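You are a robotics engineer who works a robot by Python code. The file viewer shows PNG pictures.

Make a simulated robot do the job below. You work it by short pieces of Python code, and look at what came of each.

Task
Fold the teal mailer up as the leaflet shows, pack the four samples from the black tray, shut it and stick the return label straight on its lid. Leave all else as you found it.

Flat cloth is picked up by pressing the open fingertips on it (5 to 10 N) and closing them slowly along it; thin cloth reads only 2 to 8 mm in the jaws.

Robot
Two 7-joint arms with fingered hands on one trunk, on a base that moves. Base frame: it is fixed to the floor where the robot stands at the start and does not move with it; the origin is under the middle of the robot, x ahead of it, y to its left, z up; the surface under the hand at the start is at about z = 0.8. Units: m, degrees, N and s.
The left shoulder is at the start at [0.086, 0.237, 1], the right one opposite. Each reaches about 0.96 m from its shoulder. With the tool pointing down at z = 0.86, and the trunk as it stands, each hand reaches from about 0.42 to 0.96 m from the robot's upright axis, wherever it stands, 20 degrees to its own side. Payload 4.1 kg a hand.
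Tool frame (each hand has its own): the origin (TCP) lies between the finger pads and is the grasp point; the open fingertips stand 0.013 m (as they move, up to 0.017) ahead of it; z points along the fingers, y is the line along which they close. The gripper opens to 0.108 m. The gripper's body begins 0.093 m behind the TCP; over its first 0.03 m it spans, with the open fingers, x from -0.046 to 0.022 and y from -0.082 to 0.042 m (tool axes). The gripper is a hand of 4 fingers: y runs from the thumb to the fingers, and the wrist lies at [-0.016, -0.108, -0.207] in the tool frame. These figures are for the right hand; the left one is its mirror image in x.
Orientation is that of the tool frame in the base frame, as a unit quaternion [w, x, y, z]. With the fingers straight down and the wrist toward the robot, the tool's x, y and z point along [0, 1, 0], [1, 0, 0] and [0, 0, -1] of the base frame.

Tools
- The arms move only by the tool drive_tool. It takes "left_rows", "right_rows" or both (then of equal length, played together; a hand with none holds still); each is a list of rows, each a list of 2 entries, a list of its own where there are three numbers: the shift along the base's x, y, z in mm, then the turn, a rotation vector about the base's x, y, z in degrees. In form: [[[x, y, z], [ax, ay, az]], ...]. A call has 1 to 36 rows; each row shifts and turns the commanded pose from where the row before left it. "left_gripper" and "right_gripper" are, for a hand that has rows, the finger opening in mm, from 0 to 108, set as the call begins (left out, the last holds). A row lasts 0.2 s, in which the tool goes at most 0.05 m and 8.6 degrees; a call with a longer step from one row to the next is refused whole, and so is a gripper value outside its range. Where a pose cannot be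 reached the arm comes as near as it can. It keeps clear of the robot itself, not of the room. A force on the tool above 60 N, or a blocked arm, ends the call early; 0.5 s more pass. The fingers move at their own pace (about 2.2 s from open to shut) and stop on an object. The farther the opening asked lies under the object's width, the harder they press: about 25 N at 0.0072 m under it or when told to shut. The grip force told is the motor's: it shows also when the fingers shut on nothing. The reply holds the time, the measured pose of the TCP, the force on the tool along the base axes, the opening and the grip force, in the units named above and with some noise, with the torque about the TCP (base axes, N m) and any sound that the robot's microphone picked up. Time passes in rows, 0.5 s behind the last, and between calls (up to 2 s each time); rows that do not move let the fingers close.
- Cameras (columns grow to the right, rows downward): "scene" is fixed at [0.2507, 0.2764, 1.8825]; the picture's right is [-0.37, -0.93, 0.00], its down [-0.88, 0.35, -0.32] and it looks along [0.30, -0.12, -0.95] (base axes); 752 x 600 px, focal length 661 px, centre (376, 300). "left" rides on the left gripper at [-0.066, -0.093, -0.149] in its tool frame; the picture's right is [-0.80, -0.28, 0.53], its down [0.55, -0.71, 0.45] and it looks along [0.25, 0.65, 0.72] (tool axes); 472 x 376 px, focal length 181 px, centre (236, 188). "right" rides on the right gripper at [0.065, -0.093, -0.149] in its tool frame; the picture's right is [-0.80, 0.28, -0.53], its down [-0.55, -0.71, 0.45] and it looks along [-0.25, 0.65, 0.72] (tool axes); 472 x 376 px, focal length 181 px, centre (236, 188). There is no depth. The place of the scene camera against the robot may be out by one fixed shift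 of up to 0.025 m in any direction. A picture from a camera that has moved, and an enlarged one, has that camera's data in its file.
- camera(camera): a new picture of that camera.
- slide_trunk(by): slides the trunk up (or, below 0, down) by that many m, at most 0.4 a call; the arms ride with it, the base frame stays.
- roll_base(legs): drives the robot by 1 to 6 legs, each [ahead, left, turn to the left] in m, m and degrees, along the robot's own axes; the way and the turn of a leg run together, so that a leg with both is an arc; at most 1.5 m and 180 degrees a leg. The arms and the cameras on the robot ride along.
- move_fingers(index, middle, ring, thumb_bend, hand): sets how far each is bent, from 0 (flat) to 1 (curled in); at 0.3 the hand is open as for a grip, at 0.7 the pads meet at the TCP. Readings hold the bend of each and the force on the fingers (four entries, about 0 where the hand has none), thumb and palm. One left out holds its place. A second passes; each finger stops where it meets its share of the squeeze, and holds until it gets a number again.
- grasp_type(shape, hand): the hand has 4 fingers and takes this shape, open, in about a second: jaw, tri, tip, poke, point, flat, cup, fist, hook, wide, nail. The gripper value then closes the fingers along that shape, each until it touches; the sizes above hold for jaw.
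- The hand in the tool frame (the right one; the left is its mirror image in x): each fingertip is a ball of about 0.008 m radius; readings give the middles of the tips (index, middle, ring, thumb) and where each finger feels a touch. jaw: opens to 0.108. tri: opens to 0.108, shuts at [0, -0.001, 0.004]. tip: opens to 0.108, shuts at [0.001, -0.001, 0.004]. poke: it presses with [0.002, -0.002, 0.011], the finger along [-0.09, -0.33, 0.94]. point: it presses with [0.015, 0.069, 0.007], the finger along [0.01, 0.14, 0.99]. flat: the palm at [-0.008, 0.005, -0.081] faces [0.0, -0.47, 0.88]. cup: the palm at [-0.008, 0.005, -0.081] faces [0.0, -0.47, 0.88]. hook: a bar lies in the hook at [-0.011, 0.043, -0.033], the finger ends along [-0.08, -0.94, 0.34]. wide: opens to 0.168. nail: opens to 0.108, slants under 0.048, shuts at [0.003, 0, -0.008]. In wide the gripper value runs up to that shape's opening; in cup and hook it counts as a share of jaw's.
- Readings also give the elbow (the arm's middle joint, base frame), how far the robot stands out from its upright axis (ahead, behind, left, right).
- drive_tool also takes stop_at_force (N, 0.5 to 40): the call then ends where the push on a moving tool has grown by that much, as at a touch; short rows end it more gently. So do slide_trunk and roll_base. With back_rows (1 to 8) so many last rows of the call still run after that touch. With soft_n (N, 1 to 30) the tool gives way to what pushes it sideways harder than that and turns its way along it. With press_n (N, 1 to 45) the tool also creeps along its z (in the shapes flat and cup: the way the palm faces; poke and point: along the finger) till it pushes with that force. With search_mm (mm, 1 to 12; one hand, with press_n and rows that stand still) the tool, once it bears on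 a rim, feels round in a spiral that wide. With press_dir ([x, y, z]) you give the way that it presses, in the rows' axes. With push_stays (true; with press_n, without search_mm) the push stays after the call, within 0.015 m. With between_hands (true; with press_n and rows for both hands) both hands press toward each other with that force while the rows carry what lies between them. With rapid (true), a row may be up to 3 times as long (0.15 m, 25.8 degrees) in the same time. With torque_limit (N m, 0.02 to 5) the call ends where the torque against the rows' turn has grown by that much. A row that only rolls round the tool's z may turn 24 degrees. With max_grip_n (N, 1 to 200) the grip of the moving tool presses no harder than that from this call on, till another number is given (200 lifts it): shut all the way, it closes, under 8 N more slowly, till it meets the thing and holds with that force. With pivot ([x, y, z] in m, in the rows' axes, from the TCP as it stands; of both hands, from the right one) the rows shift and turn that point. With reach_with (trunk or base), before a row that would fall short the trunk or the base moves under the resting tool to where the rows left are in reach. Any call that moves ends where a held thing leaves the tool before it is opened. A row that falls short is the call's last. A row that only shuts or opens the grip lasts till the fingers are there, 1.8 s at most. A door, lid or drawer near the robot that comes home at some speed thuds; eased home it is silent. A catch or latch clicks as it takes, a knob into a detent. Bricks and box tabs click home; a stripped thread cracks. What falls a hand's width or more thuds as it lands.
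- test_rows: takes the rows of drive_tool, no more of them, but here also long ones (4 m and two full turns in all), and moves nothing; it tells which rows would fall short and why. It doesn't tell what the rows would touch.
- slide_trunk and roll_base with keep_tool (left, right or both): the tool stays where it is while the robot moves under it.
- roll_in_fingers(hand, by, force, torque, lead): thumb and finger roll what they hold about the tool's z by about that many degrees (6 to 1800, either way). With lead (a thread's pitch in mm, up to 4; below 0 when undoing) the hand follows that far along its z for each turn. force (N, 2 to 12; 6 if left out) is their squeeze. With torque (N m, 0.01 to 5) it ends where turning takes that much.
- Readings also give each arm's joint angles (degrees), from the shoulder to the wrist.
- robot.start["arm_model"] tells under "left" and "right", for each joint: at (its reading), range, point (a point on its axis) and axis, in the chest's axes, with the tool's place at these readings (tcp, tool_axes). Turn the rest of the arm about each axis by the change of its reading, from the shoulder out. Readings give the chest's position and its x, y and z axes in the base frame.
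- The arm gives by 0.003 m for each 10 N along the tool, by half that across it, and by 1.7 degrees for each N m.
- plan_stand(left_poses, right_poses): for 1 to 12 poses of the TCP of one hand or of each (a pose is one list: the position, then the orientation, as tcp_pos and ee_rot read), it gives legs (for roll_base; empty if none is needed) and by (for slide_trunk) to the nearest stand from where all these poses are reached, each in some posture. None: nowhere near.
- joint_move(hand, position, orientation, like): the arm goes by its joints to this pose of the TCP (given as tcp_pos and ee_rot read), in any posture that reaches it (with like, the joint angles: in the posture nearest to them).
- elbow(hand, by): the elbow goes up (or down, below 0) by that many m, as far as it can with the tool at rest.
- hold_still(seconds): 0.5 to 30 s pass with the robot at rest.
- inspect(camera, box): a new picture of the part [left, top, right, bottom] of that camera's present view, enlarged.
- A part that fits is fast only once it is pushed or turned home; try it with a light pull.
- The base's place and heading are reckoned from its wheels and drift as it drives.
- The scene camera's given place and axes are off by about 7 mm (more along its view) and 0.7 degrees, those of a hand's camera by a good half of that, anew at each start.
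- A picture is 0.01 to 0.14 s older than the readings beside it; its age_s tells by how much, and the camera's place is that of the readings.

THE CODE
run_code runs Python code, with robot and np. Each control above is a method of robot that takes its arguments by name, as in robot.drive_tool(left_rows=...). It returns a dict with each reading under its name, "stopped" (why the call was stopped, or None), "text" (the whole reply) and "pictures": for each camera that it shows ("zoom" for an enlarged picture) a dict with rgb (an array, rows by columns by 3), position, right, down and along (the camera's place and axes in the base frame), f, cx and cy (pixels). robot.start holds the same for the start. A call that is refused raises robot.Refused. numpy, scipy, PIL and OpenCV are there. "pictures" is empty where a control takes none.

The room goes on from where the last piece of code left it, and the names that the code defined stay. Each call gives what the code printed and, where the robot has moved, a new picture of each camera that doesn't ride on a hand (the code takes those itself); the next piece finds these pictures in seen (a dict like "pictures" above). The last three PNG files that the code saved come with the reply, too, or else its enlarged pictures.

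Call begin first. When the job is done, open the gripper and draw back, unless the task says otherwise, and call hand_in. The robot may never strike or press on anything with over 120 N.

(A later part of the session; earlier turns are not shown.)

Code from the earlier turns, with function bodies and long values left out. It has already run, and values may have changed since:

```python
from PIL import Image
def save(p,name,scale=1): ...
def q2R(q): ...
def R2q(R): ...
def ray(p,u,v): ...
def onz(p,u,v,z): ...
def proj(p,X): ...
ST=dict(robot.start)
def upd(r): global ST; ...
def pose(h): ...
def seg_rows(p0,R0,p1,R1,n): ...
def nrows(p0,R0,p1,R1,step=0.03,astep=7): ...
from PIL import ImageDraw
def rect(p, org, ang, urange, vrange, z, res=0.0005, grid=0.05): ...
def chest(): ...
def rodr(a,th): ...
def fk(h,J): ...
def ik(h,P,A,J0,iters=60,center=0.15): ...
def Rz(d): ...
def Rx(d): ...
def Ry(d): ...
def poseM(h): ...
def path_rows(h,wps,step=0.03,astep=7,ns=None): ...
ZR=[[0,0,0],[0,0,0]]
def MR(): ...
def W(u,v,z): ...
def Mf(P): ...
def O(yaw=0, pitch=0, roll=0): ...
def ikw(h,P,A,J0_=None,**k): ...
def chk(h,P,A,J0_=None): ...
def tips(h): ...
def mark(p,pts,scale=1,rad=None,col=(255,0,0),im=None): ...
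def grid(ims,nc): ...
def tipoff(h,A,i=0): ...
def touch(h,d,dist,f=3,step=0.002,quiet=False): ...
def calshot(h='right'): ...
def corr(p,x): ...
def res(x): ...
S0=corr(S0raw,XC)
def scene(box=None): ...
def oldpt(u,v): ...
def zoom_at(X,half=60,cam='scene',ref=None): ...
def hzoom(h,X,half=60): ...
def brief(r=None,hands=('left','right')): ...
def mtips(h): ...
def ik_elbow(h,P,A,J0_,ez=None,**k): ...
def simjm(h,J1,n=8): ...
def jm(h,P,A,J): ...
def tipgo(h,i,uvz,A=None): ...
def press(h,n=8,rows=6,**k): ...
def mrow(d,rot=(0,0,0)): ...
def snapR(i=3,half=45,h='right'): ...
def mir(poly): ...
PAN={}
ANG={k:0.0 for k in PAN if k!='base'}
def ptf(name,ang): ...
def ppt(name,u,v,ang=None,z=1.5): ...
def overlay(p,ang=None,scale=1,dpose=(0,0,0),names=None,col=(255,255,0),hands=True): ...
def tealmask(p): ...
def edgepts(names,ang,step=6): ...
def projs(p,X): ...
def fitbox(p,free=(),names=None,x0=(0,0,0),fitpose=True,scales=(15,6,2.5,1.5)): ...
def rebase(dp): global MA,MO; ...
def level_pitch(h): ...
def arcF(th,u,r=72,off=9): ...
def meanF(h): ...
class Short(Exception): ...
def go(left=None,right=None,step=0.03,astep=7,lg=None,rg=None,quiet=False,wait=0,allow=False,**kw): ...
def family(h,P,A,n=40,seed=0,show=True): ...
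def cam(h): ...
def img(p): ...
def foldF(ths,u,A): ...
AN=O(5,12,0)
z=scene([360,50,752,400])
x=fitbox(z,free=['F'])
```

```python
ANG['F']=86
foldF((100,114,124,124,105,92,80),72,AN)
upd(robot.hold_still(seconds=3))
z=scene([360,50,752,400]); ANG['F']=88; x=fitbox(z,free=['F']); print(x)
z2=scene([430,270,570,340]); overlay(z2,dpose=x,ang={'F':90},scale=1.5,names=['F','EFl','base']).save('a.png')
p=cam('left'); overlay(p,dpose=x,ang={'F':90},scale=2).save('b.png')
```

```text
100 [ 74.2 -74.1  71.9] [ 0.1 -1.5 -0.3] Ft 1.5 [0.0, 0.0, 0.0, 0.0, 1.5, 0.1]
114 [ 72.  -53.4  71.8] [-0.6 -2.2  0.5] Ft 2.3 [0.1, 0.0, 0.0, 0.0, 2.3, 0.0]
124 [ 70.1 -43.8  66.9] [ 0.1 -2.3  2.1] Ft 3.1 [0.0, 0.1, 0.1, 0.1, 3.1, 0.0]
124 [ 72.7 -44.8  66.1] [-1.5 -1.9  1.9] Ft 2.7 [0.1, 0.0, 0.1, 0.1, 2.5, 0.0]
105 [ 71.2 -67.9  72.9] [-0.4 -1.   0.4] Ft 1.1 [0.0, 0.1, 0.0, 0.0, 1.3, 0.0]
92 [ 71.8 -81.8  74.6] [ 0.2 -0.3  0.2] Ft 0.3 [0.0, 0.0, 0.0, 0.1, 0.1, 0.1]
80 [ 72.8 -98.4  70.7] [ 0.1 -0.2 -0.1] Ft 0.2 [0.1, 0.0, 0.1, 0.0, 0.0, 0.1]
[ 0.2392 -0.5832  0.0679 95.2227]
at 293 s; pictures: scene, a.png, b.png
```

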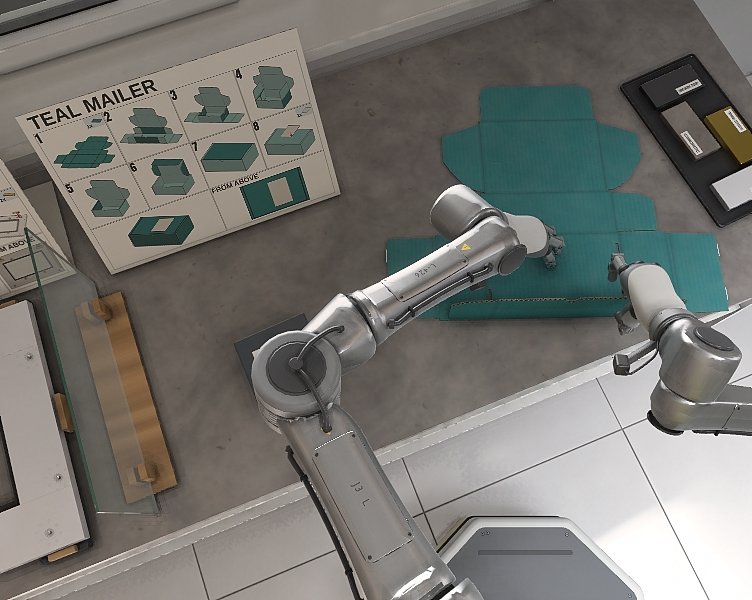

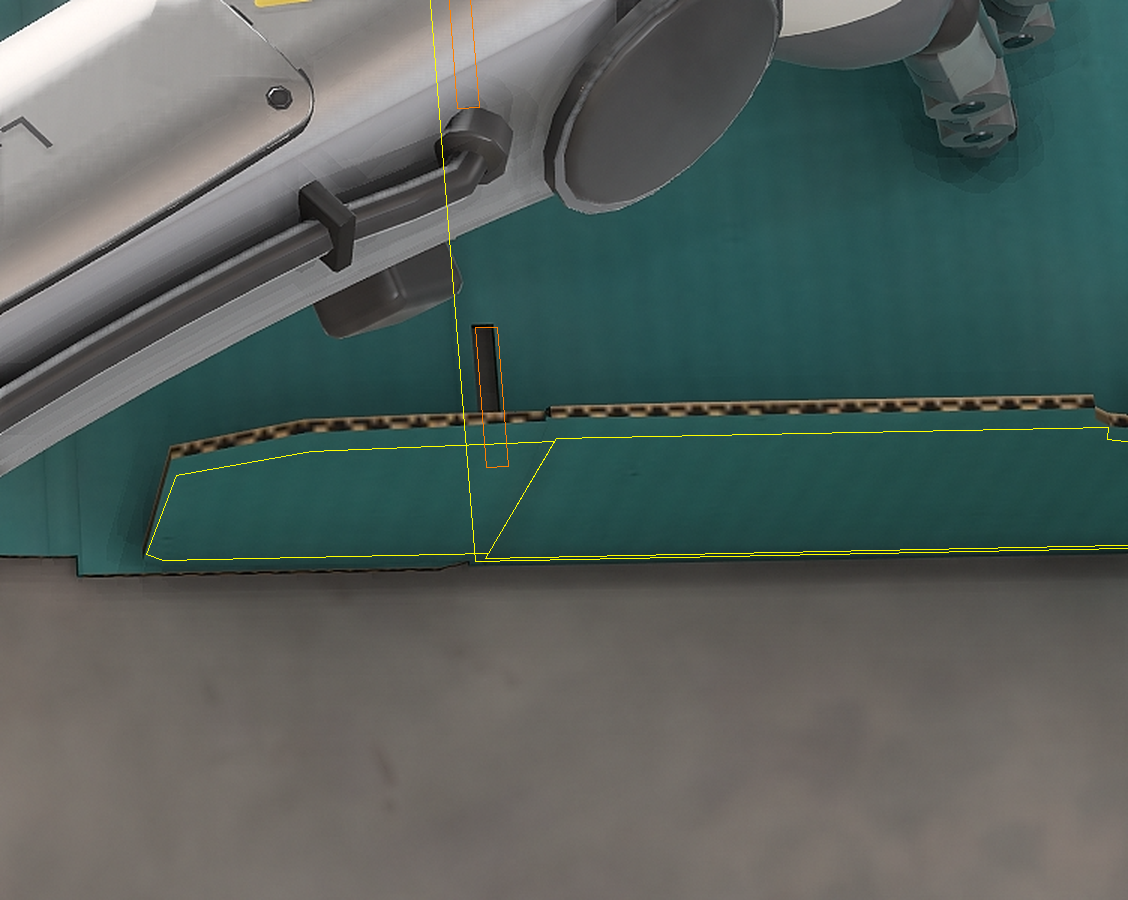

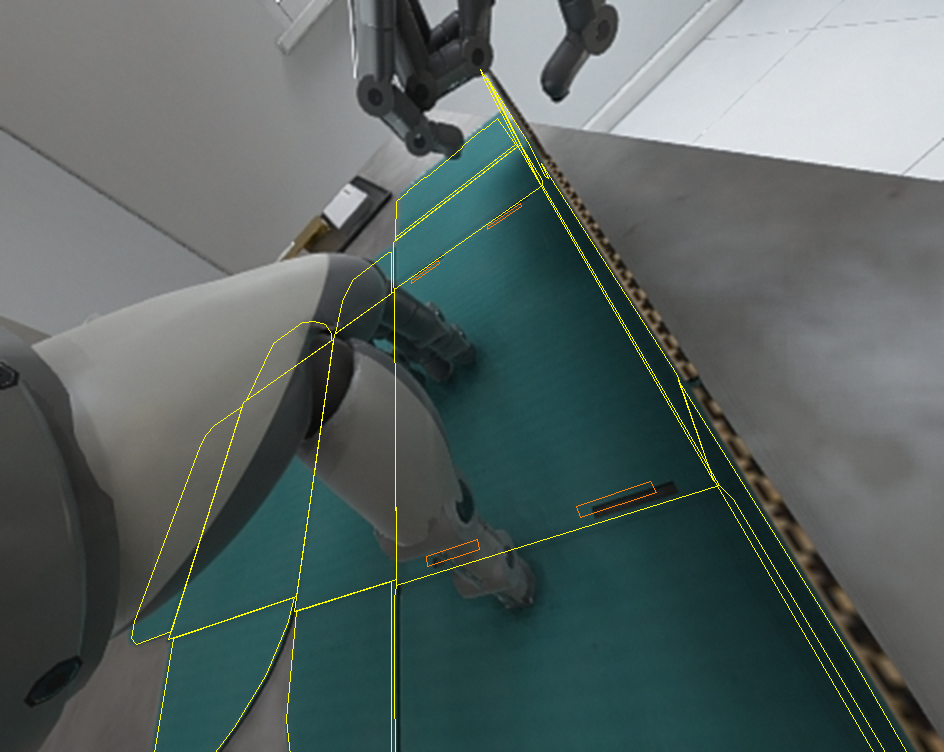

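```python
rebase(x); ANG['F']=94
CURL=[(40,-36),(6,-37),(-4,-51)]; CURL2=[(34,-42),(2,-44),(-8,-59)]
SH={ # chains (y,z): PIP, DIP, tip ; thumb: MCP, DIP, tip ; x of the tips (right hand)
'jaw':dict(i=[(53,-45),(61,-17),(61,4)],m=[(76,-50),(76,-17),(62,4)],r=[(72,-52),(72,-20),(62,0)],t=[(-47,-60),(-58,-23),(-61,2)],x=(9,-10,-28,-7)),
'jaw0':dict(i=[(32,-42),(19,-14),(8,4)],m=[(47,-38),(28,-9),(8,4)],r=[(44,-41),(26,-13),(8,0)],t=[(-36,-58),(-21,-21),(-9,3)],x=(9,-10,-28,1)),
'nail':dict(i=[(62,-48),(50,-20),(30,-8)],m=CURL,r=CURL2,t=[(-45,-59),(-56,-22),(-31,-9)],x=(1,-9,-27,-2)),
'tip0':dict(i=[(33,-42),(20,-14),(8,4)],m=CURL,r=CURL2,t=[(-36,-58),(-21,-21),(-9,3)],x=(1,-9,-27,-1)),
'poke':dict(i=[(24,-43),(12,-15),(3,4)],m=[(44,-37),(10,-35),(-4,-49)],r=CURL2,t=[(-48,-61),(-21,-33),(0,-43)],x=(2,-10,-27,6)),
'point':dict(i=[(62,-51),(69,-23),(70,-1)],m=[(36,-38),(2,-38),(-9,-55)],r=CURL2,t=[(-15,-60),(15,-38),(37,-29)],x=(15,-11,-26,11)),
'flat':dict(i=[(76,-62),(94,-41),(103,-25)],m=[(86,-60),(102,-36),(111,-18)],r=[(78,-60),(93,-38),(100,-22)],t=[(8,-75),(38,-48),(54,-29)],x=(13,-11,-35,14))}
def lerpshape(a,b,t):
    return {k:(np.array(SH[a][k],float)*(1-t)+np.array(SH[b][k],float)*t) for k in SH[a]}
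def spheres(h,shape):
    s=SH[shape] if isinstance(shape,str) else shape; out=[]; lab=[]
    def chain(P,R,name,n=4):
        for (a,b,ra,rb) in zip(P,P[1:],R,R[1:]):
            for t in np.arange(n)/n: out.append(np.r_[np.array(a)*(1-t)+np.array(b)*t,ra*(1-t)+rb*t]); lab.append(name)
        out.append(np.r_[P[-1],R[-1]]); lab.append(name+'tip')
    for k,b,xt in zip('imr',[(10,41,-96),(-11,50,-97),(-33,44,-99)],s['x']):
        c=[b]+[(b[0]+(xt-b[0])*f,)+tuple(q) for f,q in zip((.5,.8,1),s[k])]; chain(c,[11,10,9,7.5],k)
    b=(8,-24,-117); c=[b]+[(b[0]+(s['x'][3]-b[0])*f,)+tuple(q) for f,q in zip((.5,.8,1),s['t'])]; chain(c,[17,13,9.5,7.5],'t')
    for xx in (8,-13,-34): chain([(xx,36,-102),(xx*0.9,-10,-122),(xx*0.6-6,-50,-142)],[14,19,22],'palm')
    chain([(-16,-62,-150),(-16,-85,-180),(-16,-125,-230)],[36,45,48],'wrist')
    chain([(20,-80,-170),(65,-93,-152)],[10,18],'cam',n=3)
    o=np.array(out,float)
    if h=='left': o[:,0]*=-1
    return o,lab
def hand_m(h,shape,P,A):
    o,lab=spheres(h,shape); return Mf(P)+o[:,:3]@(MR().T@A).T,o[:,3],lab
def polydist(Q,poly):
    poly=np.array(poly,float); a=poly; b=np.roll(poly,-1,0); q=Q[:,None,:2]
    t=np.clip(((q-a)*(b-a)).sum(-1)/((b-a)**2).sum(-1),0,1); d=np.linalg.norm(q-(a+t[...,None]*(b-a)),axis=-1).min(1)
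    cr=((a[:,1]>q[...,1])!=(b[:,1]>q[...,1]))&(q[...,0]<(b[:,0]-a[:,0])*(q[...,1]-a[:,1])/(b[:,1]-a[:,1]+1e-9)+a[:,0])
    d[cr.sum(1)%2==1]=0
    return np.hypot(d,Q[:,2]-1.5)-1.5
def clear(h,shape,P,A,ang=None,lim=12,other=None,pr=True):
    ang={**ANG,**(ang or {})}; C,R,lab=hand_m(h,shape,P,A); res={}
    for n in PAN:
        Rn,t=ptf(n,ang); d=polydist((C-t)@Rn,PAN[n][3])-R
        for part in set(lab):
            dm=min(d[i] for i in range(len(lab)) if lab[i]==part)
            if dm<lim: res[n+':'+part]=round(float(dm))
    d=C[:,2]-R; i=d.argmin()
    if d[i]<lim: res['table:'+lab[i]]=round(float(d[i]))
    if other:
        C2,R2,l2=hand_m(*other); D=np.linalg.norm(C[:,None]-C2[None],axis=-1)-R[:,None]-R2[None]; i,j=np.unravel_index(D.argmin(),D.shape); res['other:'+lab[i]+'/'+l2[j]]=round(float(D.min()))
    if pr: print(h,res)
    return res
def draw(hands,ang=None,name='a.png',sc=1.0):
    ang={**ANG,**(ang or {})}; ims=[]
    for (a,b,oa,ob) in((0,1,380,400),(0,2,380,420),(1,2,330,420)):
        im=Image.new('RGB',(int(760*sc*0.7),int(680*sc*0.7)),'white'); d=ImageDraw.Draw(im); k=sc*0.7
        f=lambda X:((X[a]+oa)*k,(ob-X[b])*k)
        for (h,shape,P,A) in hands:
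            C,R,lab=hand_m(h,shape,P,A)
            for c,r_ in zip(C,R): xx,yy=f(c); d.ellipse([xx-r_*k,yy-r_*k,xx+r_*k,yy+r_*k],outline=(200,0,0) if h=='right' else (0,0,200))
        for n in PAN:
            pts=[f(ppt(n,u,v,ang)) for u,v in PAN[n][3]]; d.line(pts+pts[:1],fill=(0,130,120))
        ims.append(im)
    grid(ims,3).save(name)
def tp(h,shape,i,uvz,A):
    s=SH[shape] if isinstance(shape,str) else shape; k='imrt'[i]; o=np.r_[s['x'][i]*(1 if h=='right' else -1),s[k][2]]/1000
    return (W(*uvz)-A@o,A)
HR=tp('right','jaw',0,(50,-15,10.5),O(85,1,-12))
for B in(90,105,115,120): clear('right','jaw',*HR,ang={'B':B,'L':4})
HL=tp('left','flat',0,ppt('L',-100,175,{**ANG,'B':115},z=-8),O(-90,28,0))
clear('left','flat',*HL,ang={'B':115,'L':4},other=('right','jaw',*HR))
draw([('right','jaw',*HR),('left','flat',*HL)],{'B':115,'L':4})
chk('right',*HR); chk('left',*HL); chk('left',*tp('left','flat',0,(-110,225,45),O(-90,28,0)));chk('left',*tp('left','flat',0,(-200,225,45),O(-70,28,0)))
```

```text
frame [ 0.5006 -0.1508  0.    ] -20.571187483533397
right {'base:itip': 0, 'base:m': 9, 'base:mtip': 4, 'base:i': 5, 'base:rtip': 12, 'Sr:ttip': 3, 'Sr:t': 9, 'table:itip': 3}
right {'base:itip': 0, 'base:m': 9, 'base:mtip': 4, 'base:i': 5, 'base:rtip': 12, 'Sr:ttip': 3, 'Sr:t': 9, 'table:itip': 3}
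right {'base:itip': 0, 'base:m': 9, 'base:mtip': 4, 'base:i': 5, 'base:rtip': 12, 'L:r': 0, 'L:palm': -7, 'Sr:ttip': 3, 'Sr:t': 9, 'Wr:wrist': -19, 'Wr:palm': -9, 'Wr:palmtip': -9, 'table:itip': 3}
right {'base:itip': 0, 'base:m': 9, 'base:mtip': 4, 'base:i': 5, 'base:rtip': 12, 'B:r': 11, 'L:r': -12, 'L:m': 9, 'L:palm': -17, 'Sr:ttip': 3, 'Sr:t': 9, 'Wr:wrist': -35, 'Wr:palm': -21, 'Wr:palmtip': -21, 'table:itip': 3}
left {'B:itip': 11, 'L:itip': 2, 'L:i': 3, 'EBl:ttip': -5, 'EBl:t': -3, 'Wl:itip': 6, 'Wl:ttip': 6, 'Wl:t': 7, 'Wl:i': 4, 'other:mtip/r': 127}
right J [ 59  48 -65 102  80 -48 -30] err 0.0000 margin 42 elbow [ 0.07 -0.49  1.05] wrist [226. -49. 220.]
left J [ 50  35 -19  54 107 -86 -78] err 0.0000 margin 29 elbow [0.38 0.3  0.98] wrist [-377.   73.  155.]
left J [ 62  25  -8  29  91 -89 -90] err 0.1421 margin 26 elbow [0.4  0.21 1.03] wrist [-355.  110.  150.]
left J [ 57  30  -2  30  90 -79 -85] err 0.0856 margin 28 elbow [0.4  0.25 1.01] wrist [-432.   81.  128.]
at 293 s; pictures: a.png
```

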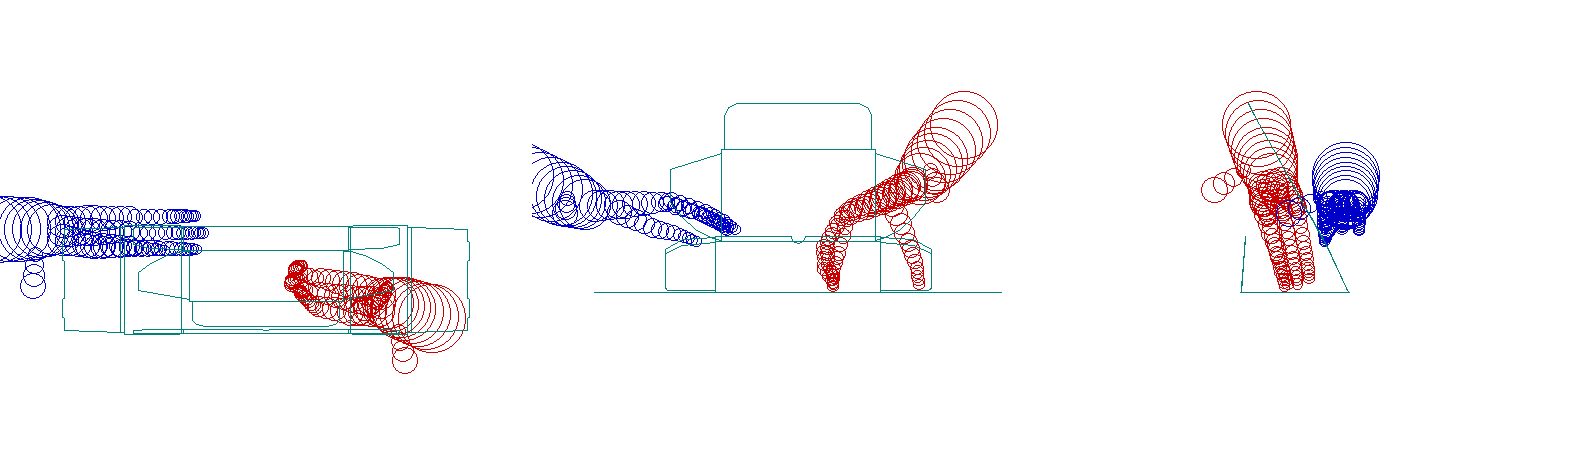

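```python
def chk2(h,P,A,dv=0,dz=0,du=0,J0_=None):
    c,C=chest(); c=c+MR()@np.array([du,dv,dz])/1000
    J,err,mg,pts=ik(h,C.T@(np.array(P)-c),C.T@A,ST[h+'_joint angles'] if J0_ is None else J0_); pts=(C@pts.T).T+c
    print(h,'J',np.round(J).astype(int),'err %.4f'%err,'mg %.0f'%mg,'el',pts[3].round(2),'wr',Mf(pts[5]).round())
print(Mf(ST['chest position']))
for nm,px in dict(a=(620,85),b=(693,55),c=(722,226)).items(): print('tray',Mf(onz(S0,*px,0.81)).round())
for dv,dz in((100,0),(130,-50),(160,-50)):
    print(dv,dz)
    chk2('right',*tp('right','flat',0,(140,215,40),O(70,20,0)),dv,dz)
    chk2('right',*tp('right','flat',0,(135,215,60),O(80,40,0)),dv,dz)
    chk2('right',*tp('right','flat',0,(135,85,150),O(100,35,0)),dv,dz)
    chk2('left',W(60,-73,58),O(0,0,0),dv,dz)
    chk2('left',W(60,-73,140),O(0,-7,8),dv,dz)
    chk2('left',W(-250,0,15),O(0,0,0),dv,dz)
```

```text
[  14.9175 -663.3489  347.3   ]
tray [161. 377.  10.]
tray [312. 443.  10.]
tray [300.  82.  10.]
100 0
right J [ 61  41 -81  39 -19  54  79] err 0.0000 mg 37 el [ 0.19 -0.5   1.03] wr [400. 151. 138.]
right J [  72   28 -147   32   73   82   45] err 0.0643 mg 0 el [ 0.25 -0.43  1.04] wr [402. 167.  79.]
right J [ 64  43 -83  40 -12  85  66] err 0.0000 mg 30 el [ 0.19 -0.5   1.05] wr [408. 163. 176.]
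left J [ 84  31 -97 132  40 -94 125] err 0.0000 mg 12 el [0.51 0.14 1.14] wr [  44. -187.  266.]
left J [107  32 -98 130  70 -83 122] err 0.0000 mg 14 el [0.48 0.11 1.29] wr [  75. -160.  360.]
left J [ 39  70 -64 131  26 -69  80] err 0.0000 mg 13 el [0.41 0.47 1.06] wr [-266. -114.  223.]
130 -50
right J [ 45  40 -26  75  96 -66 -53] err 0.0000 mg 49 el [ 0.16 -0.51  0.92] wr [400. 151. 138.]
right J [ 61  34 -87  26   5  76  63] err 0.0000 mg 24 el [ 0.24 -0.47  0.96] wr [419. 194.  61.]
right J [ 64  52 -80  58 -13  78  72] err 0.0000 mg 37 el [ 0.18 -0.55  1.03] wr [408. 163. 176.]
left J [ 95  32 -98 139  50 -93 133] err 0.0000 mg 5 el [0.53 0.11 1.17] wr [  44. -187.  266.]
left J [115  34 -96 134  78 -81 124] err 0.0000 mg 10 el [0.49 0.1  1.3 ] wr [  75. -161.  360.]
left J [ 44  77 -65 140  31 -72  84] err 0.0000 mg 4 el [0.44 0.47 1.06] wr [-266. -114.  223.]
160 -50
right J [ 41  43 -27  84  96 -63 -49] err 0.0000 mg 52 el [ 0.16 -0.54  0.92] wr [400. 151. 138.]
right J [ 56  42 -77  44  -5  66  65] err 0.0000 mg 42 el [ 0.22 -0.52  0.96] wr [419. 194.  61.]
right J [ 62  57 -79  68 -14  73  72] err 0.0000 mg 42 el [ 0.18 -0.58  1.04] wr [408. 163. 176.]
left J [ 97  29 -99 143  51 -94 139] err 0.0000 mg 1 el [0.56 0.09 1.18] wr [  44. -187.  266.]
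left J [118  33 -95 138  80 -81 129] err 0.0000 mg 6 el [0.51 0.08 1.31] wr [  75. -161.  360.]
left J [ 41  79 -65 144  28 -74  86] err 0.0050 mg 0 el [0.45 0.48 1.06] wr [-268. -111.  222.]
at 293 s; pictures: none, as the robot has not moved
```

```python
def lidpose(th,flex=0,uv=(138,215),off=-9):
    yaw=np.interp(th,[10,25,45,70,90,120],[70,76,84,94,102,108]); pit=np.interp(th,[10,25,45,70,90,120],[22,36,42,40,36,30])
    return tp('right','flat',0,ppt('Wr',*uv,{**ANG,'B':th,'L':flex,'Wr':0},z=off),O(yaw,pit,0))
for th in(12,20,30,45,60,75,90,105,118):
    print(th,end=' '); clear('right','flat',*lidpose(th,6),ang={'B':th,'L':6,'Wr':6},lim=6)
go(right=[(W(75,-75,130),None),(W(230,0,170),O(50,20,0))],left=(W(-70,15,130),None))
upd(robot.grasp_type(shape='flat',hand='right'))
r=upd(robot.roll_base(legs=[[0.11,0,0]])); print(r['robot x, y, heading']); brief()
```

```text
12 right {'Wr:itip': 4, 'Wr:r': -2, 'Wr:m': -10, 'Wr:i': -10, 'table:ttip': 2}
20 right {'Wr:itip': 4, 'Wr:m': -7, 'Wr:i': -11}
30 right {'Wr:itip': 4, 'Wr:m': 1, 'Wr:i': -7}
45 right {'Wr:itip': 4, 'Wr:i': -2}
60 right {'Wr:itip': 4, 'Wr:i': 3}
75 right {'Wr:itip': 4, 'Wr:i': 5}
90 right {'Wr:itip': 4, 'Wr:i': 6}
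105 right {'Wr:itip': 4}
118 right {'Wr:itip': 4}
L tcp [-71.6  14.4 119.2] F [0.2 0.5 0.1] op 0.1033 g 0.2 ff [0.0, 0.1, 0.0, 0.0, 0.1, 0.0] J [76, 53, -70, 96, 106, -52, -28] el [0.42 0.33 1.16]
R tcp [229.9   1.3 169.5] F [0. 0. 0.] op 0.0471 g 0.0 ff [0.1, 0.1, 0.0, 0.1, 0.0, 0.1] J [48, 66, -43, 115, 79, -41, 3] el [-0.06 -0.55  1.08]
[-0.0259, 0.0295, -21.8]
L tcp [-71.2 122.5 121.1] F [-0.1  0.3 21. ] op 0.1033 g 0.1 ff [0.0, 0.1, 0.0, 0.0, 0.1, 0.0] J [76, 53, -70, 96, 106, -52, -28] el [0.52 0.29 1.16]
R tcp [229.5 109.5 170.8] F [ 0.   0.2 -0. ] op 0.0 g 0.0 ff [0.1, 0.0, 0.0, 0.1, 0.0, 0.1] J [48, 66, -43, 115, 79, -41, 3] el [ 0.05 -0.59  1.09]
at 298 s; pictures: scene
```

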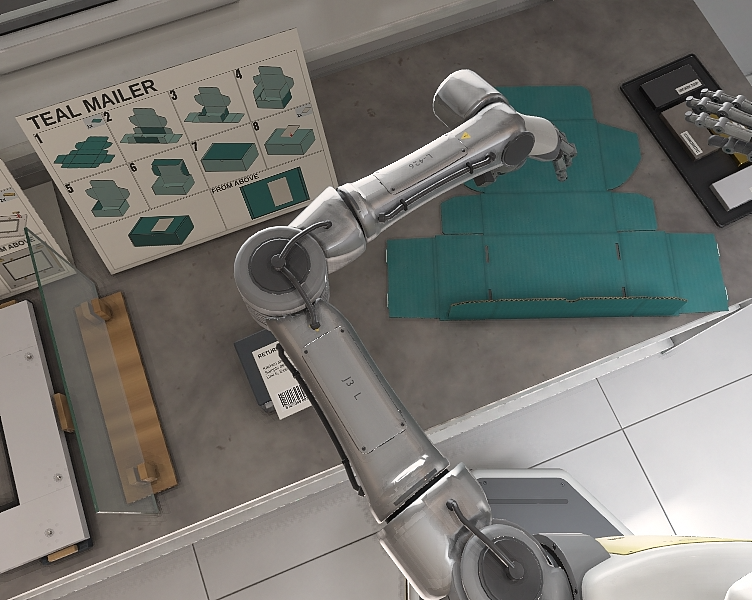

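```python
def upd(r):
    for k in [k for k in ST if k.endswith('mean force') or k.endswith('_touch')]: ST.pop(k)
    for k,v in r.items():
        if k!='pictures': ST[k]=v
    return r
def mtips(h): return np.array([Mf(x) for x in tips(h)]).round(1)
AP=O(0,-4,0)
go(left=[(W(-20,0,160),O(-30,0,0)),(W(55,-70,130),AP)],lg=50)
go(left=(W(55,-70,120),AP),right=tp('right','flat',0,(215,190,120),O(70,22,0)))
z=scene([360,50,752,400]); x=fitbox(z,free=['F']); print(x)
print(mtips('left'),mtips('right'))
z=zoom_at(tips('right')[0],40); i1=mark(z,tips('right'),rad=0.0075)
i2=overlay(cam('left'),scale=1.595)
grid([i1,i2],2).save('a.png')
```

```text
L tcp [ 55.9 -67.9 128.4] F [ 0.8 -0.  -0.1] op 0.0496 g 0.0 ff [0.0, 0.0, 0.0, 0.0, 0.0, 0.1] J [82, 34, -79, 135, 53, -102, 117] el [0.53 0.15 1.14]
L tcp [ 54.7 -70.  119.6] F [-0.8 -0.8 -1.2] op 0.0496 g 0.1 ff [0.1, 0.0, 0.1, 0.1, 0.0, 0.0] J [82, 34, -80, 136, 52, -102, 117] el [0.52 0.15 1.13]
R tcp [300.7 173.7  58.5] F [ 0.3  0.2 -0.3] op 0.0 g 0.1 ff [0.0, 0.1, 0.1, 0.0, 0.0, 0.0] J [49, 52, -34, 73, 115, -63, -60] el [ 0.12 -0.56  1.03]
[-0.1922  0.6979 -0.0498 92.4103]
[[  64.2  -38.6  113.1]
 [  44.4  -38.   113.7]
 [  28.2  -35.8  115.9]
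 [  51.5 -103.4  119.4]] [[214.9 191.1 122.5]
 [212.5 218.3 120.5]
 [231.  236.  122.1]
 [260.6 173.1 106.5]]
at 304 s; pictures: scene, a.png
```

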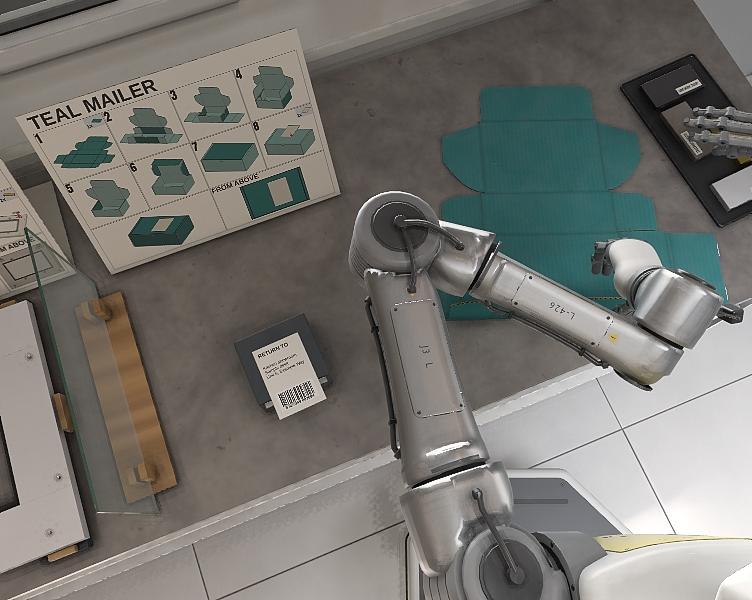

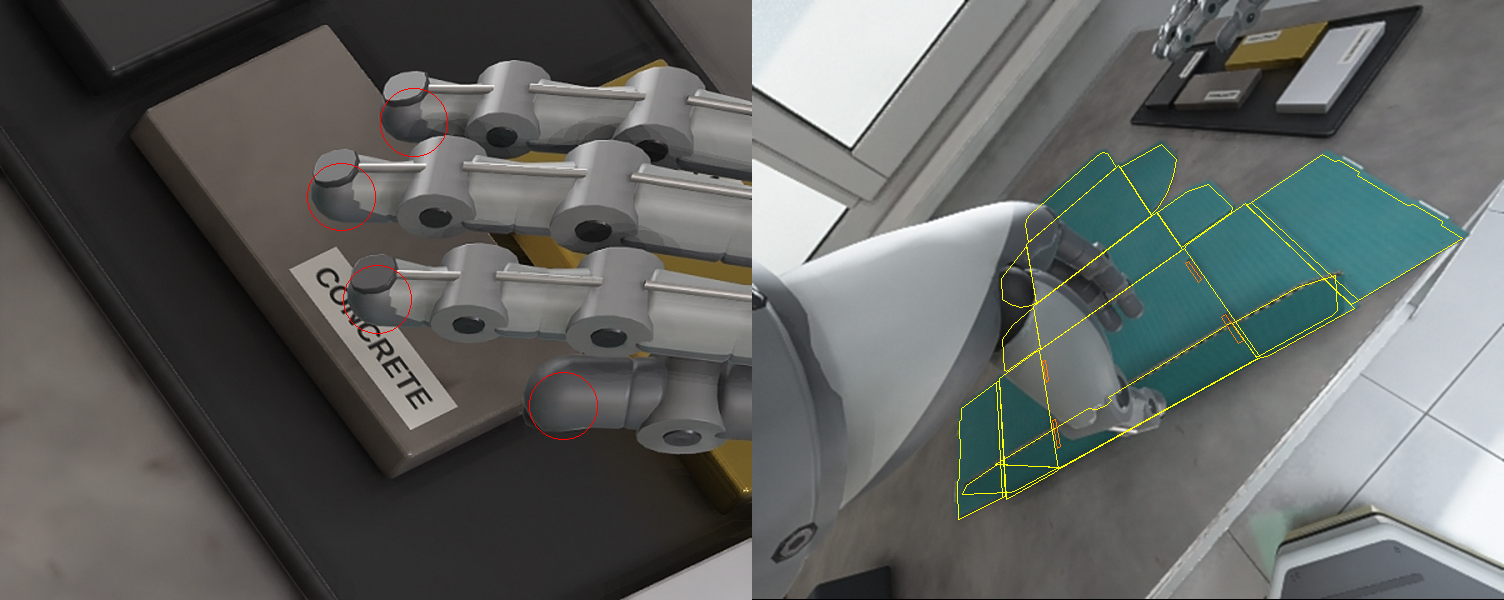

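```python
ANG['F']=92
AP=O(0,-2,0); PP=W(55,-74,58)
go(left=(PP,AP),step=0.02)
r=upd(robot.drive_tool(left_rows=[ZR]*10,left_gripper=0,max_grip_n=18)); brief(r,('left',))
def about(P,A,pt,ax,deg):
    R=rodr(MR()@(np.array(ax,float)/np.linalg.norm(ax)),np.radians(deg)); c=W(*pt); return (c+R@(P-c),R@A)
go(left=[about(PP,AP,(-182,275,0),(-0.63,-0.77,0),a) for a in(4,8,12)],step=0.012,wait=4)
z=scene([360,50,752,400]); save(z,'a.png',1.5)
img(cam('right')).resize((944,752)).save('b.png')
```

```text
L tcp [ 55.8 -75.3  58.1] F [-1.2  0.3 -1.1] op 0.0496 g 0.1 ff [0.1, 0.0, 0.1, 0.1, 0.0, 0.0] J [77, 31, -88, 134, 41, -101, 120] el [0.52 0.15 1.09]
L tcp [ 55.7 -75.2  58.2] F [0.2 0.1 0. ] op 0.0 g 17.7 ff [8.2, 4.6, 2.6, 0.0, 15.4, 0.0] J [77, 31, -88, 134, 41, -100, 120] el [0.52 0.15 1.09]
L tcp [ 37.9 -61.2 141.2] F [ 0.1  0.1 -0.4] op 0.0 g 17.8 ff [7.4, 4.7, 2.7, 0.0, 14.8, 0.1] J [78, 42, -74, 137, 56, -92, 114] el [0.53 0.22 1.13]
at 312 s; pictures: scene, a.png, b.png
```

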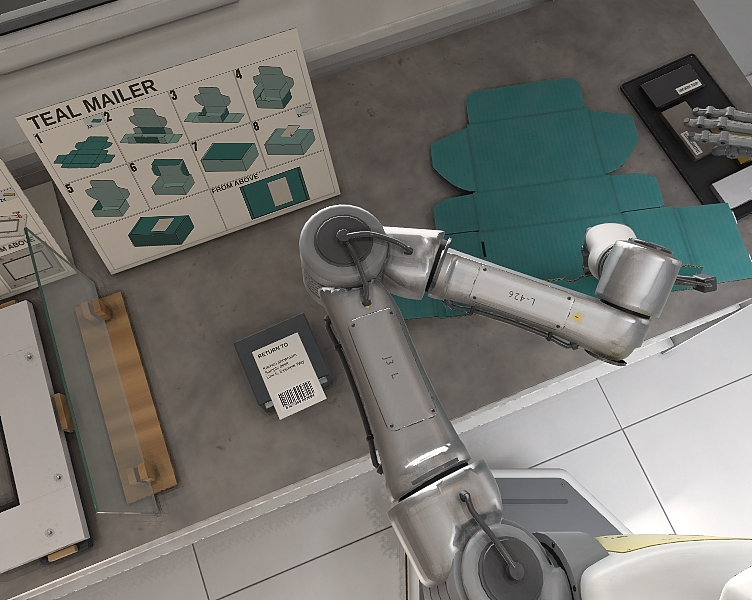

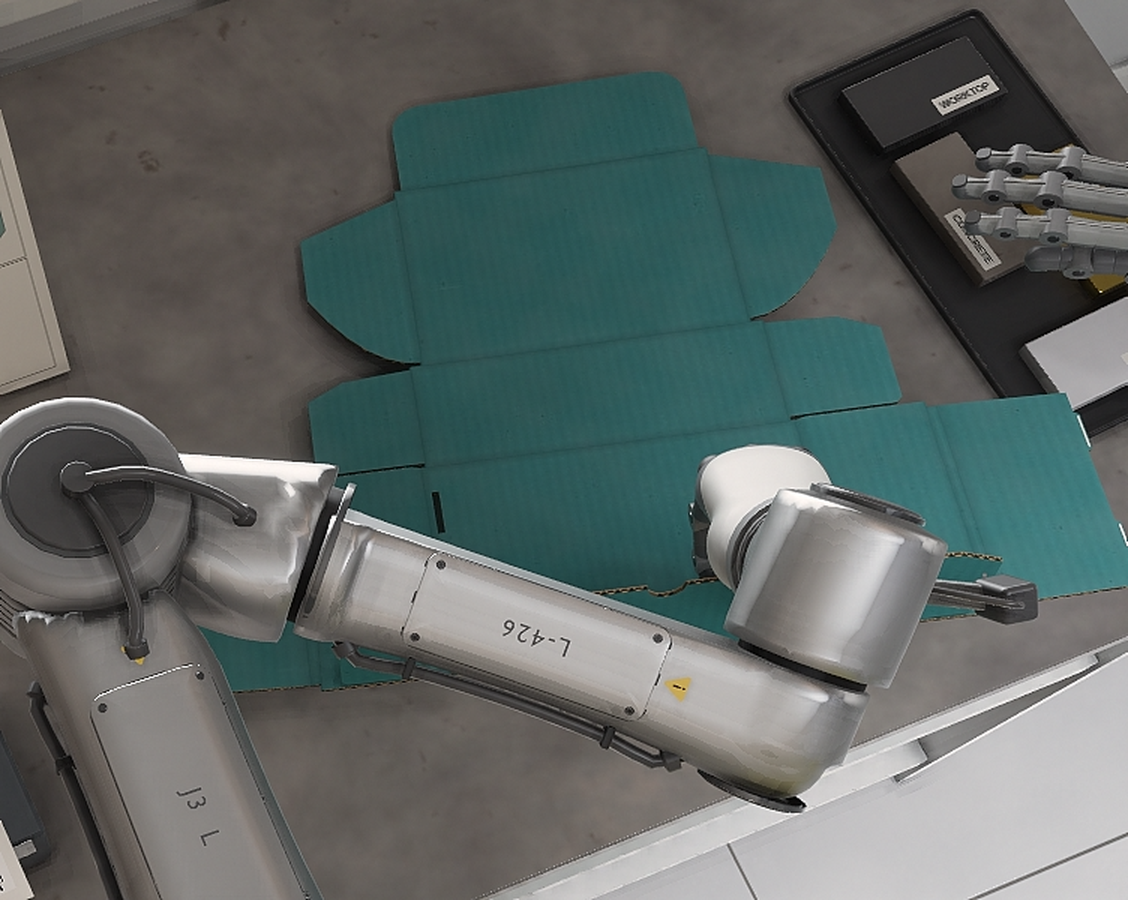

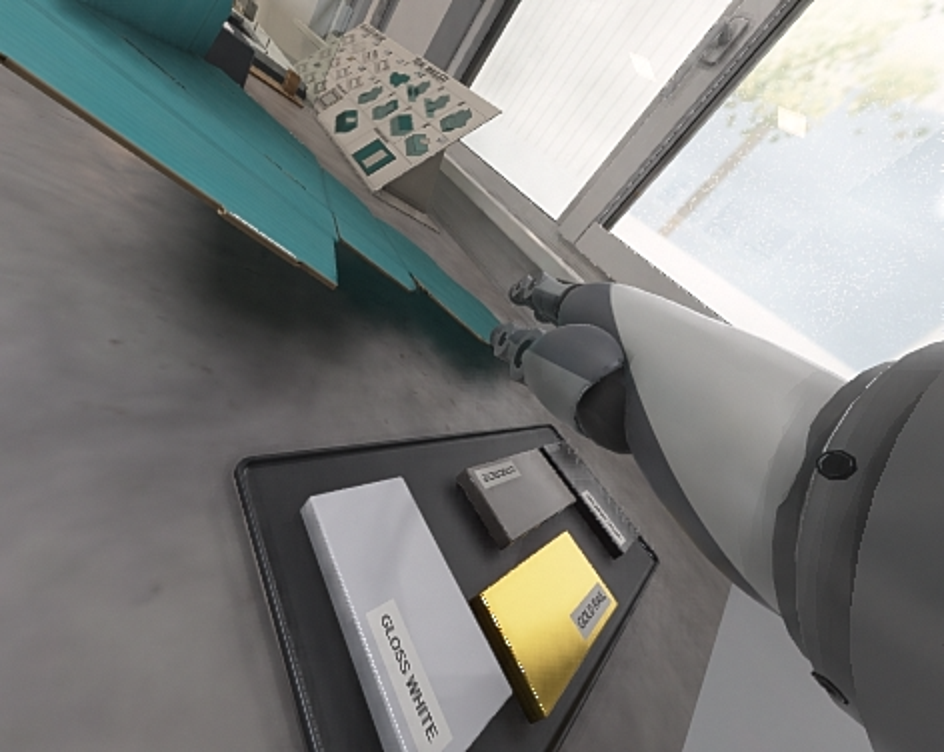

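```python
def tri(*obs):
    A_=np.zeros((3,3)); b=np.zeros(3); rays=[]
    for p,u,v in obs:
        o,d=ray(p,u,v); d=d/np.linalg.norm(d); M=np.eye(3)-np.outer(d,d); A_+=M; b+=M@o; rays.append((o,M))
    X=np.linalg.solve(A_,b); return Mf(X).round(1),[round(float(np.linalg.norm(M@(X-o)))*1000,1) for o,M in rays]
pr=cam('right')
print('flap',tri((z,1066/1.5,393/1.5),(pr,335/2,284/2)))
print('ear',tri((z,882/1.5,327/1.5),(pr,415/2,286/2)))
print('ear0',tri((z,900/1.5,398/1.5),(pr,338/2,234/2)))
go(right=tp('right','flat',0,(235,190,85),O(70,22,0)))
z=scene([360,50,752,400]); pr=robot.inspect(camera='right',box=[120,60,300,204])['pictures']['zoom']; save(pr,'b.png',2)
```

```text
flap (array([270. ,  86.2,  91.3]), [1.1, 1.1])
ear (array([170.2, 148. ,  70.2]), [0.3, 0.3])
ear0 (array([170.5,  90.3,  76.3]), [2.8, 2.8])
R tcp [320.6 171.8  22.4] F [ 0.4 -0.4  0.7] op 0.0 g 0.2 ff [0.1, 0.0, 0.0, 0.0, 0.0, 0.0] J [47, 50, -33, 68, 115, -64, -66] el [ 0.12 -0.55  1.01]
at 313 s; pictures: scene, b.png
```

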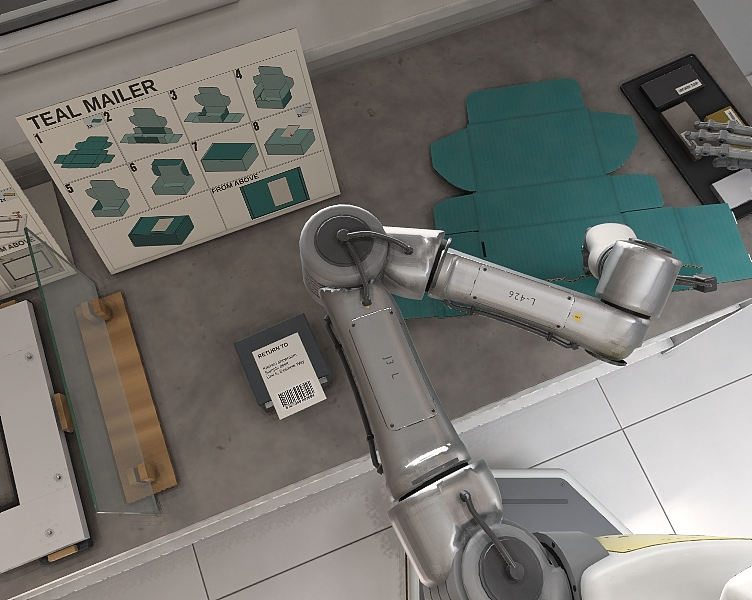

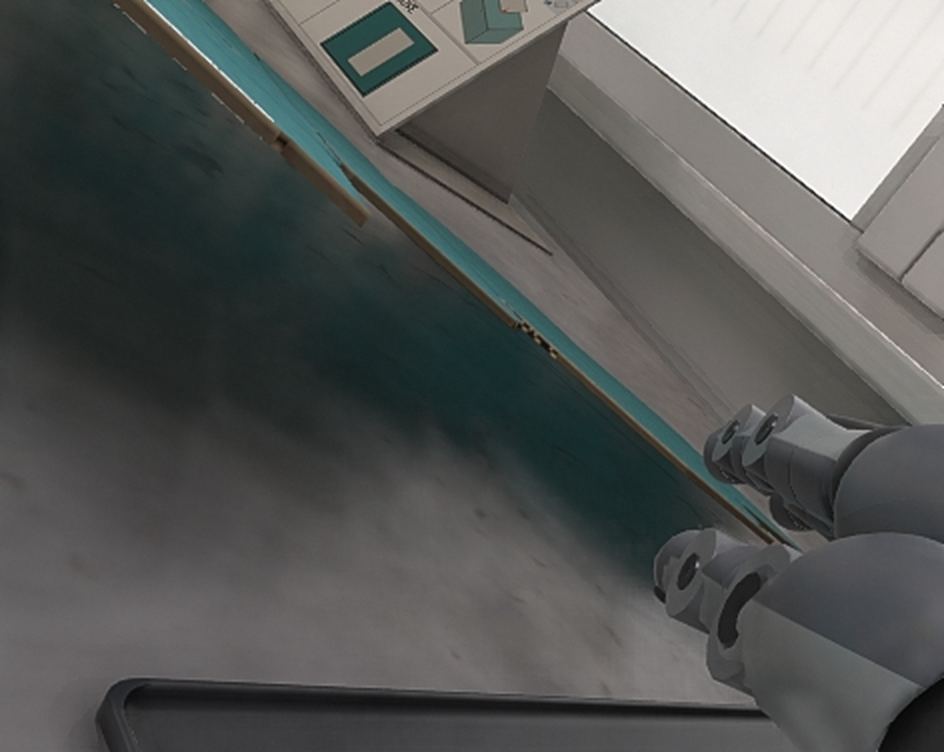

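```python
go(left=[about(PP,AP,(-182,275,0),(-0.63,-0.77,0),a) for a in(15,18)],step=0.012,wait=4)
z=scene([360,50,752,400]); save(z,'a.png',1.5); pr=robot.inspect(camera='right',box=[120,20,320,180])['pictures']['zoom']; save(pr,'b.png',2)
```

```text
L tcp [ 26.6 -51.  180. ] F [ 0.5 -0.2 -0.4] op 0.0004 g 17.9 ff [7.4, 4.4, 2.4, 0.0, 14.2, 0.0] J [78, 48, -67, 136, 65, -86, 110] el [0.53 0.24 1.16]
at 315 s; pictures: scene, a.png, b.png
```

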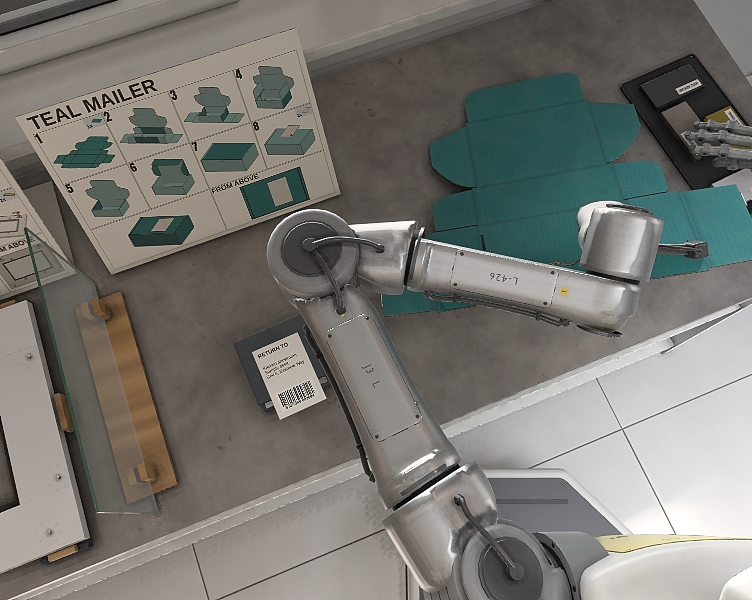

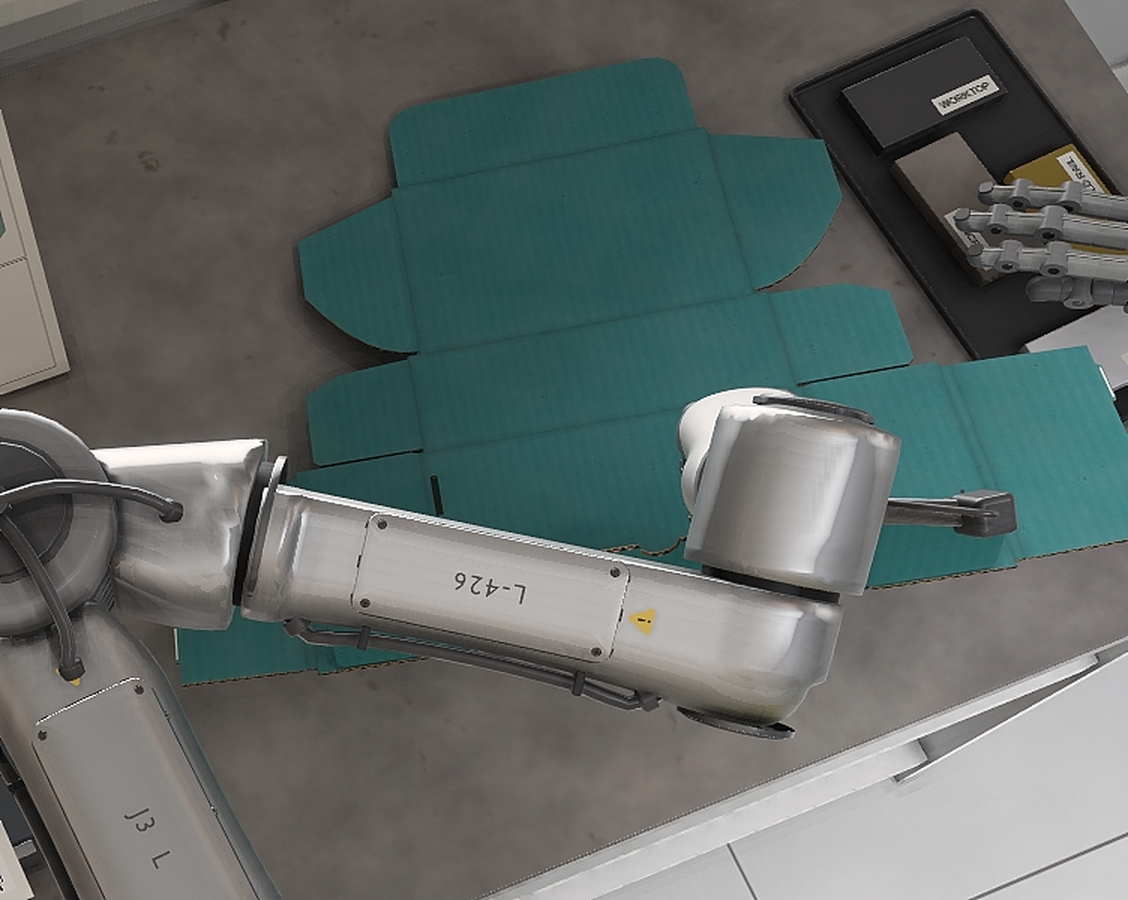

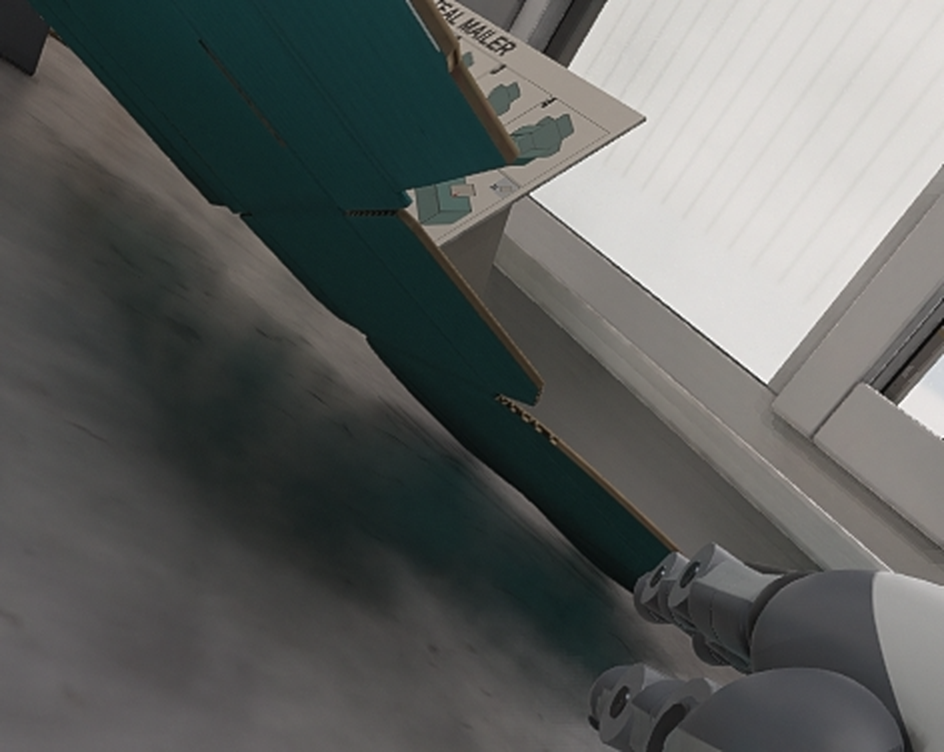

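```python
print('ear',tri((z,890/1.5,294/1.5),(pr,541/2,385/2)))
for zz in(0.87,0.885): print(Mf(onz(z,840/1.5,195/1.5,zz)).round(),Mf(onz(z,823/1.5,140/1.5,zz-0.01)).round(),Mf(onz(z,757/1.5,288/1.5,zz)).round())
A=O(70,24,0)
go(right=[tp('right','flat',0,(200,190,62),A),tp('right','flat',0,(170,198,45),A),tp('right','flat',0,(122,212,42),A)],step=0.01,stop_at_force=3)
print(mtips('right'))
save(scene([520,60,752,245]),'a.png',1.5); img(cam('right')).resize((944,752)).save('b.png')
```

```text
ear (array([164.2, 154.3,  98.4]), [2.3, 2.3])
[157. 249.  70.] [157. 300.  60.] [ 92. 179.  70.]
[150. 240.  85.] [150. 290.  75.] [ 85. 171.  85.]
R tcp [205.5 195.9 -22.8] F [ 0.8 -0.  -0.3] op 0.0 g 0.0 ff [0.0, 0.0, 0.0, 0.0, 0.0, 0.0] J [49, 39, -38, 66, 109, -55, -64] el [ 0.17 -0.5   0.98]
[[121.  212.4  43.2]
 [118.6 239.7  41.7]
 [137.2 257.3  43.2]
 [166.3 194.7  26. ]]
at 321 s; pictures: scene, a.png, b.png
```

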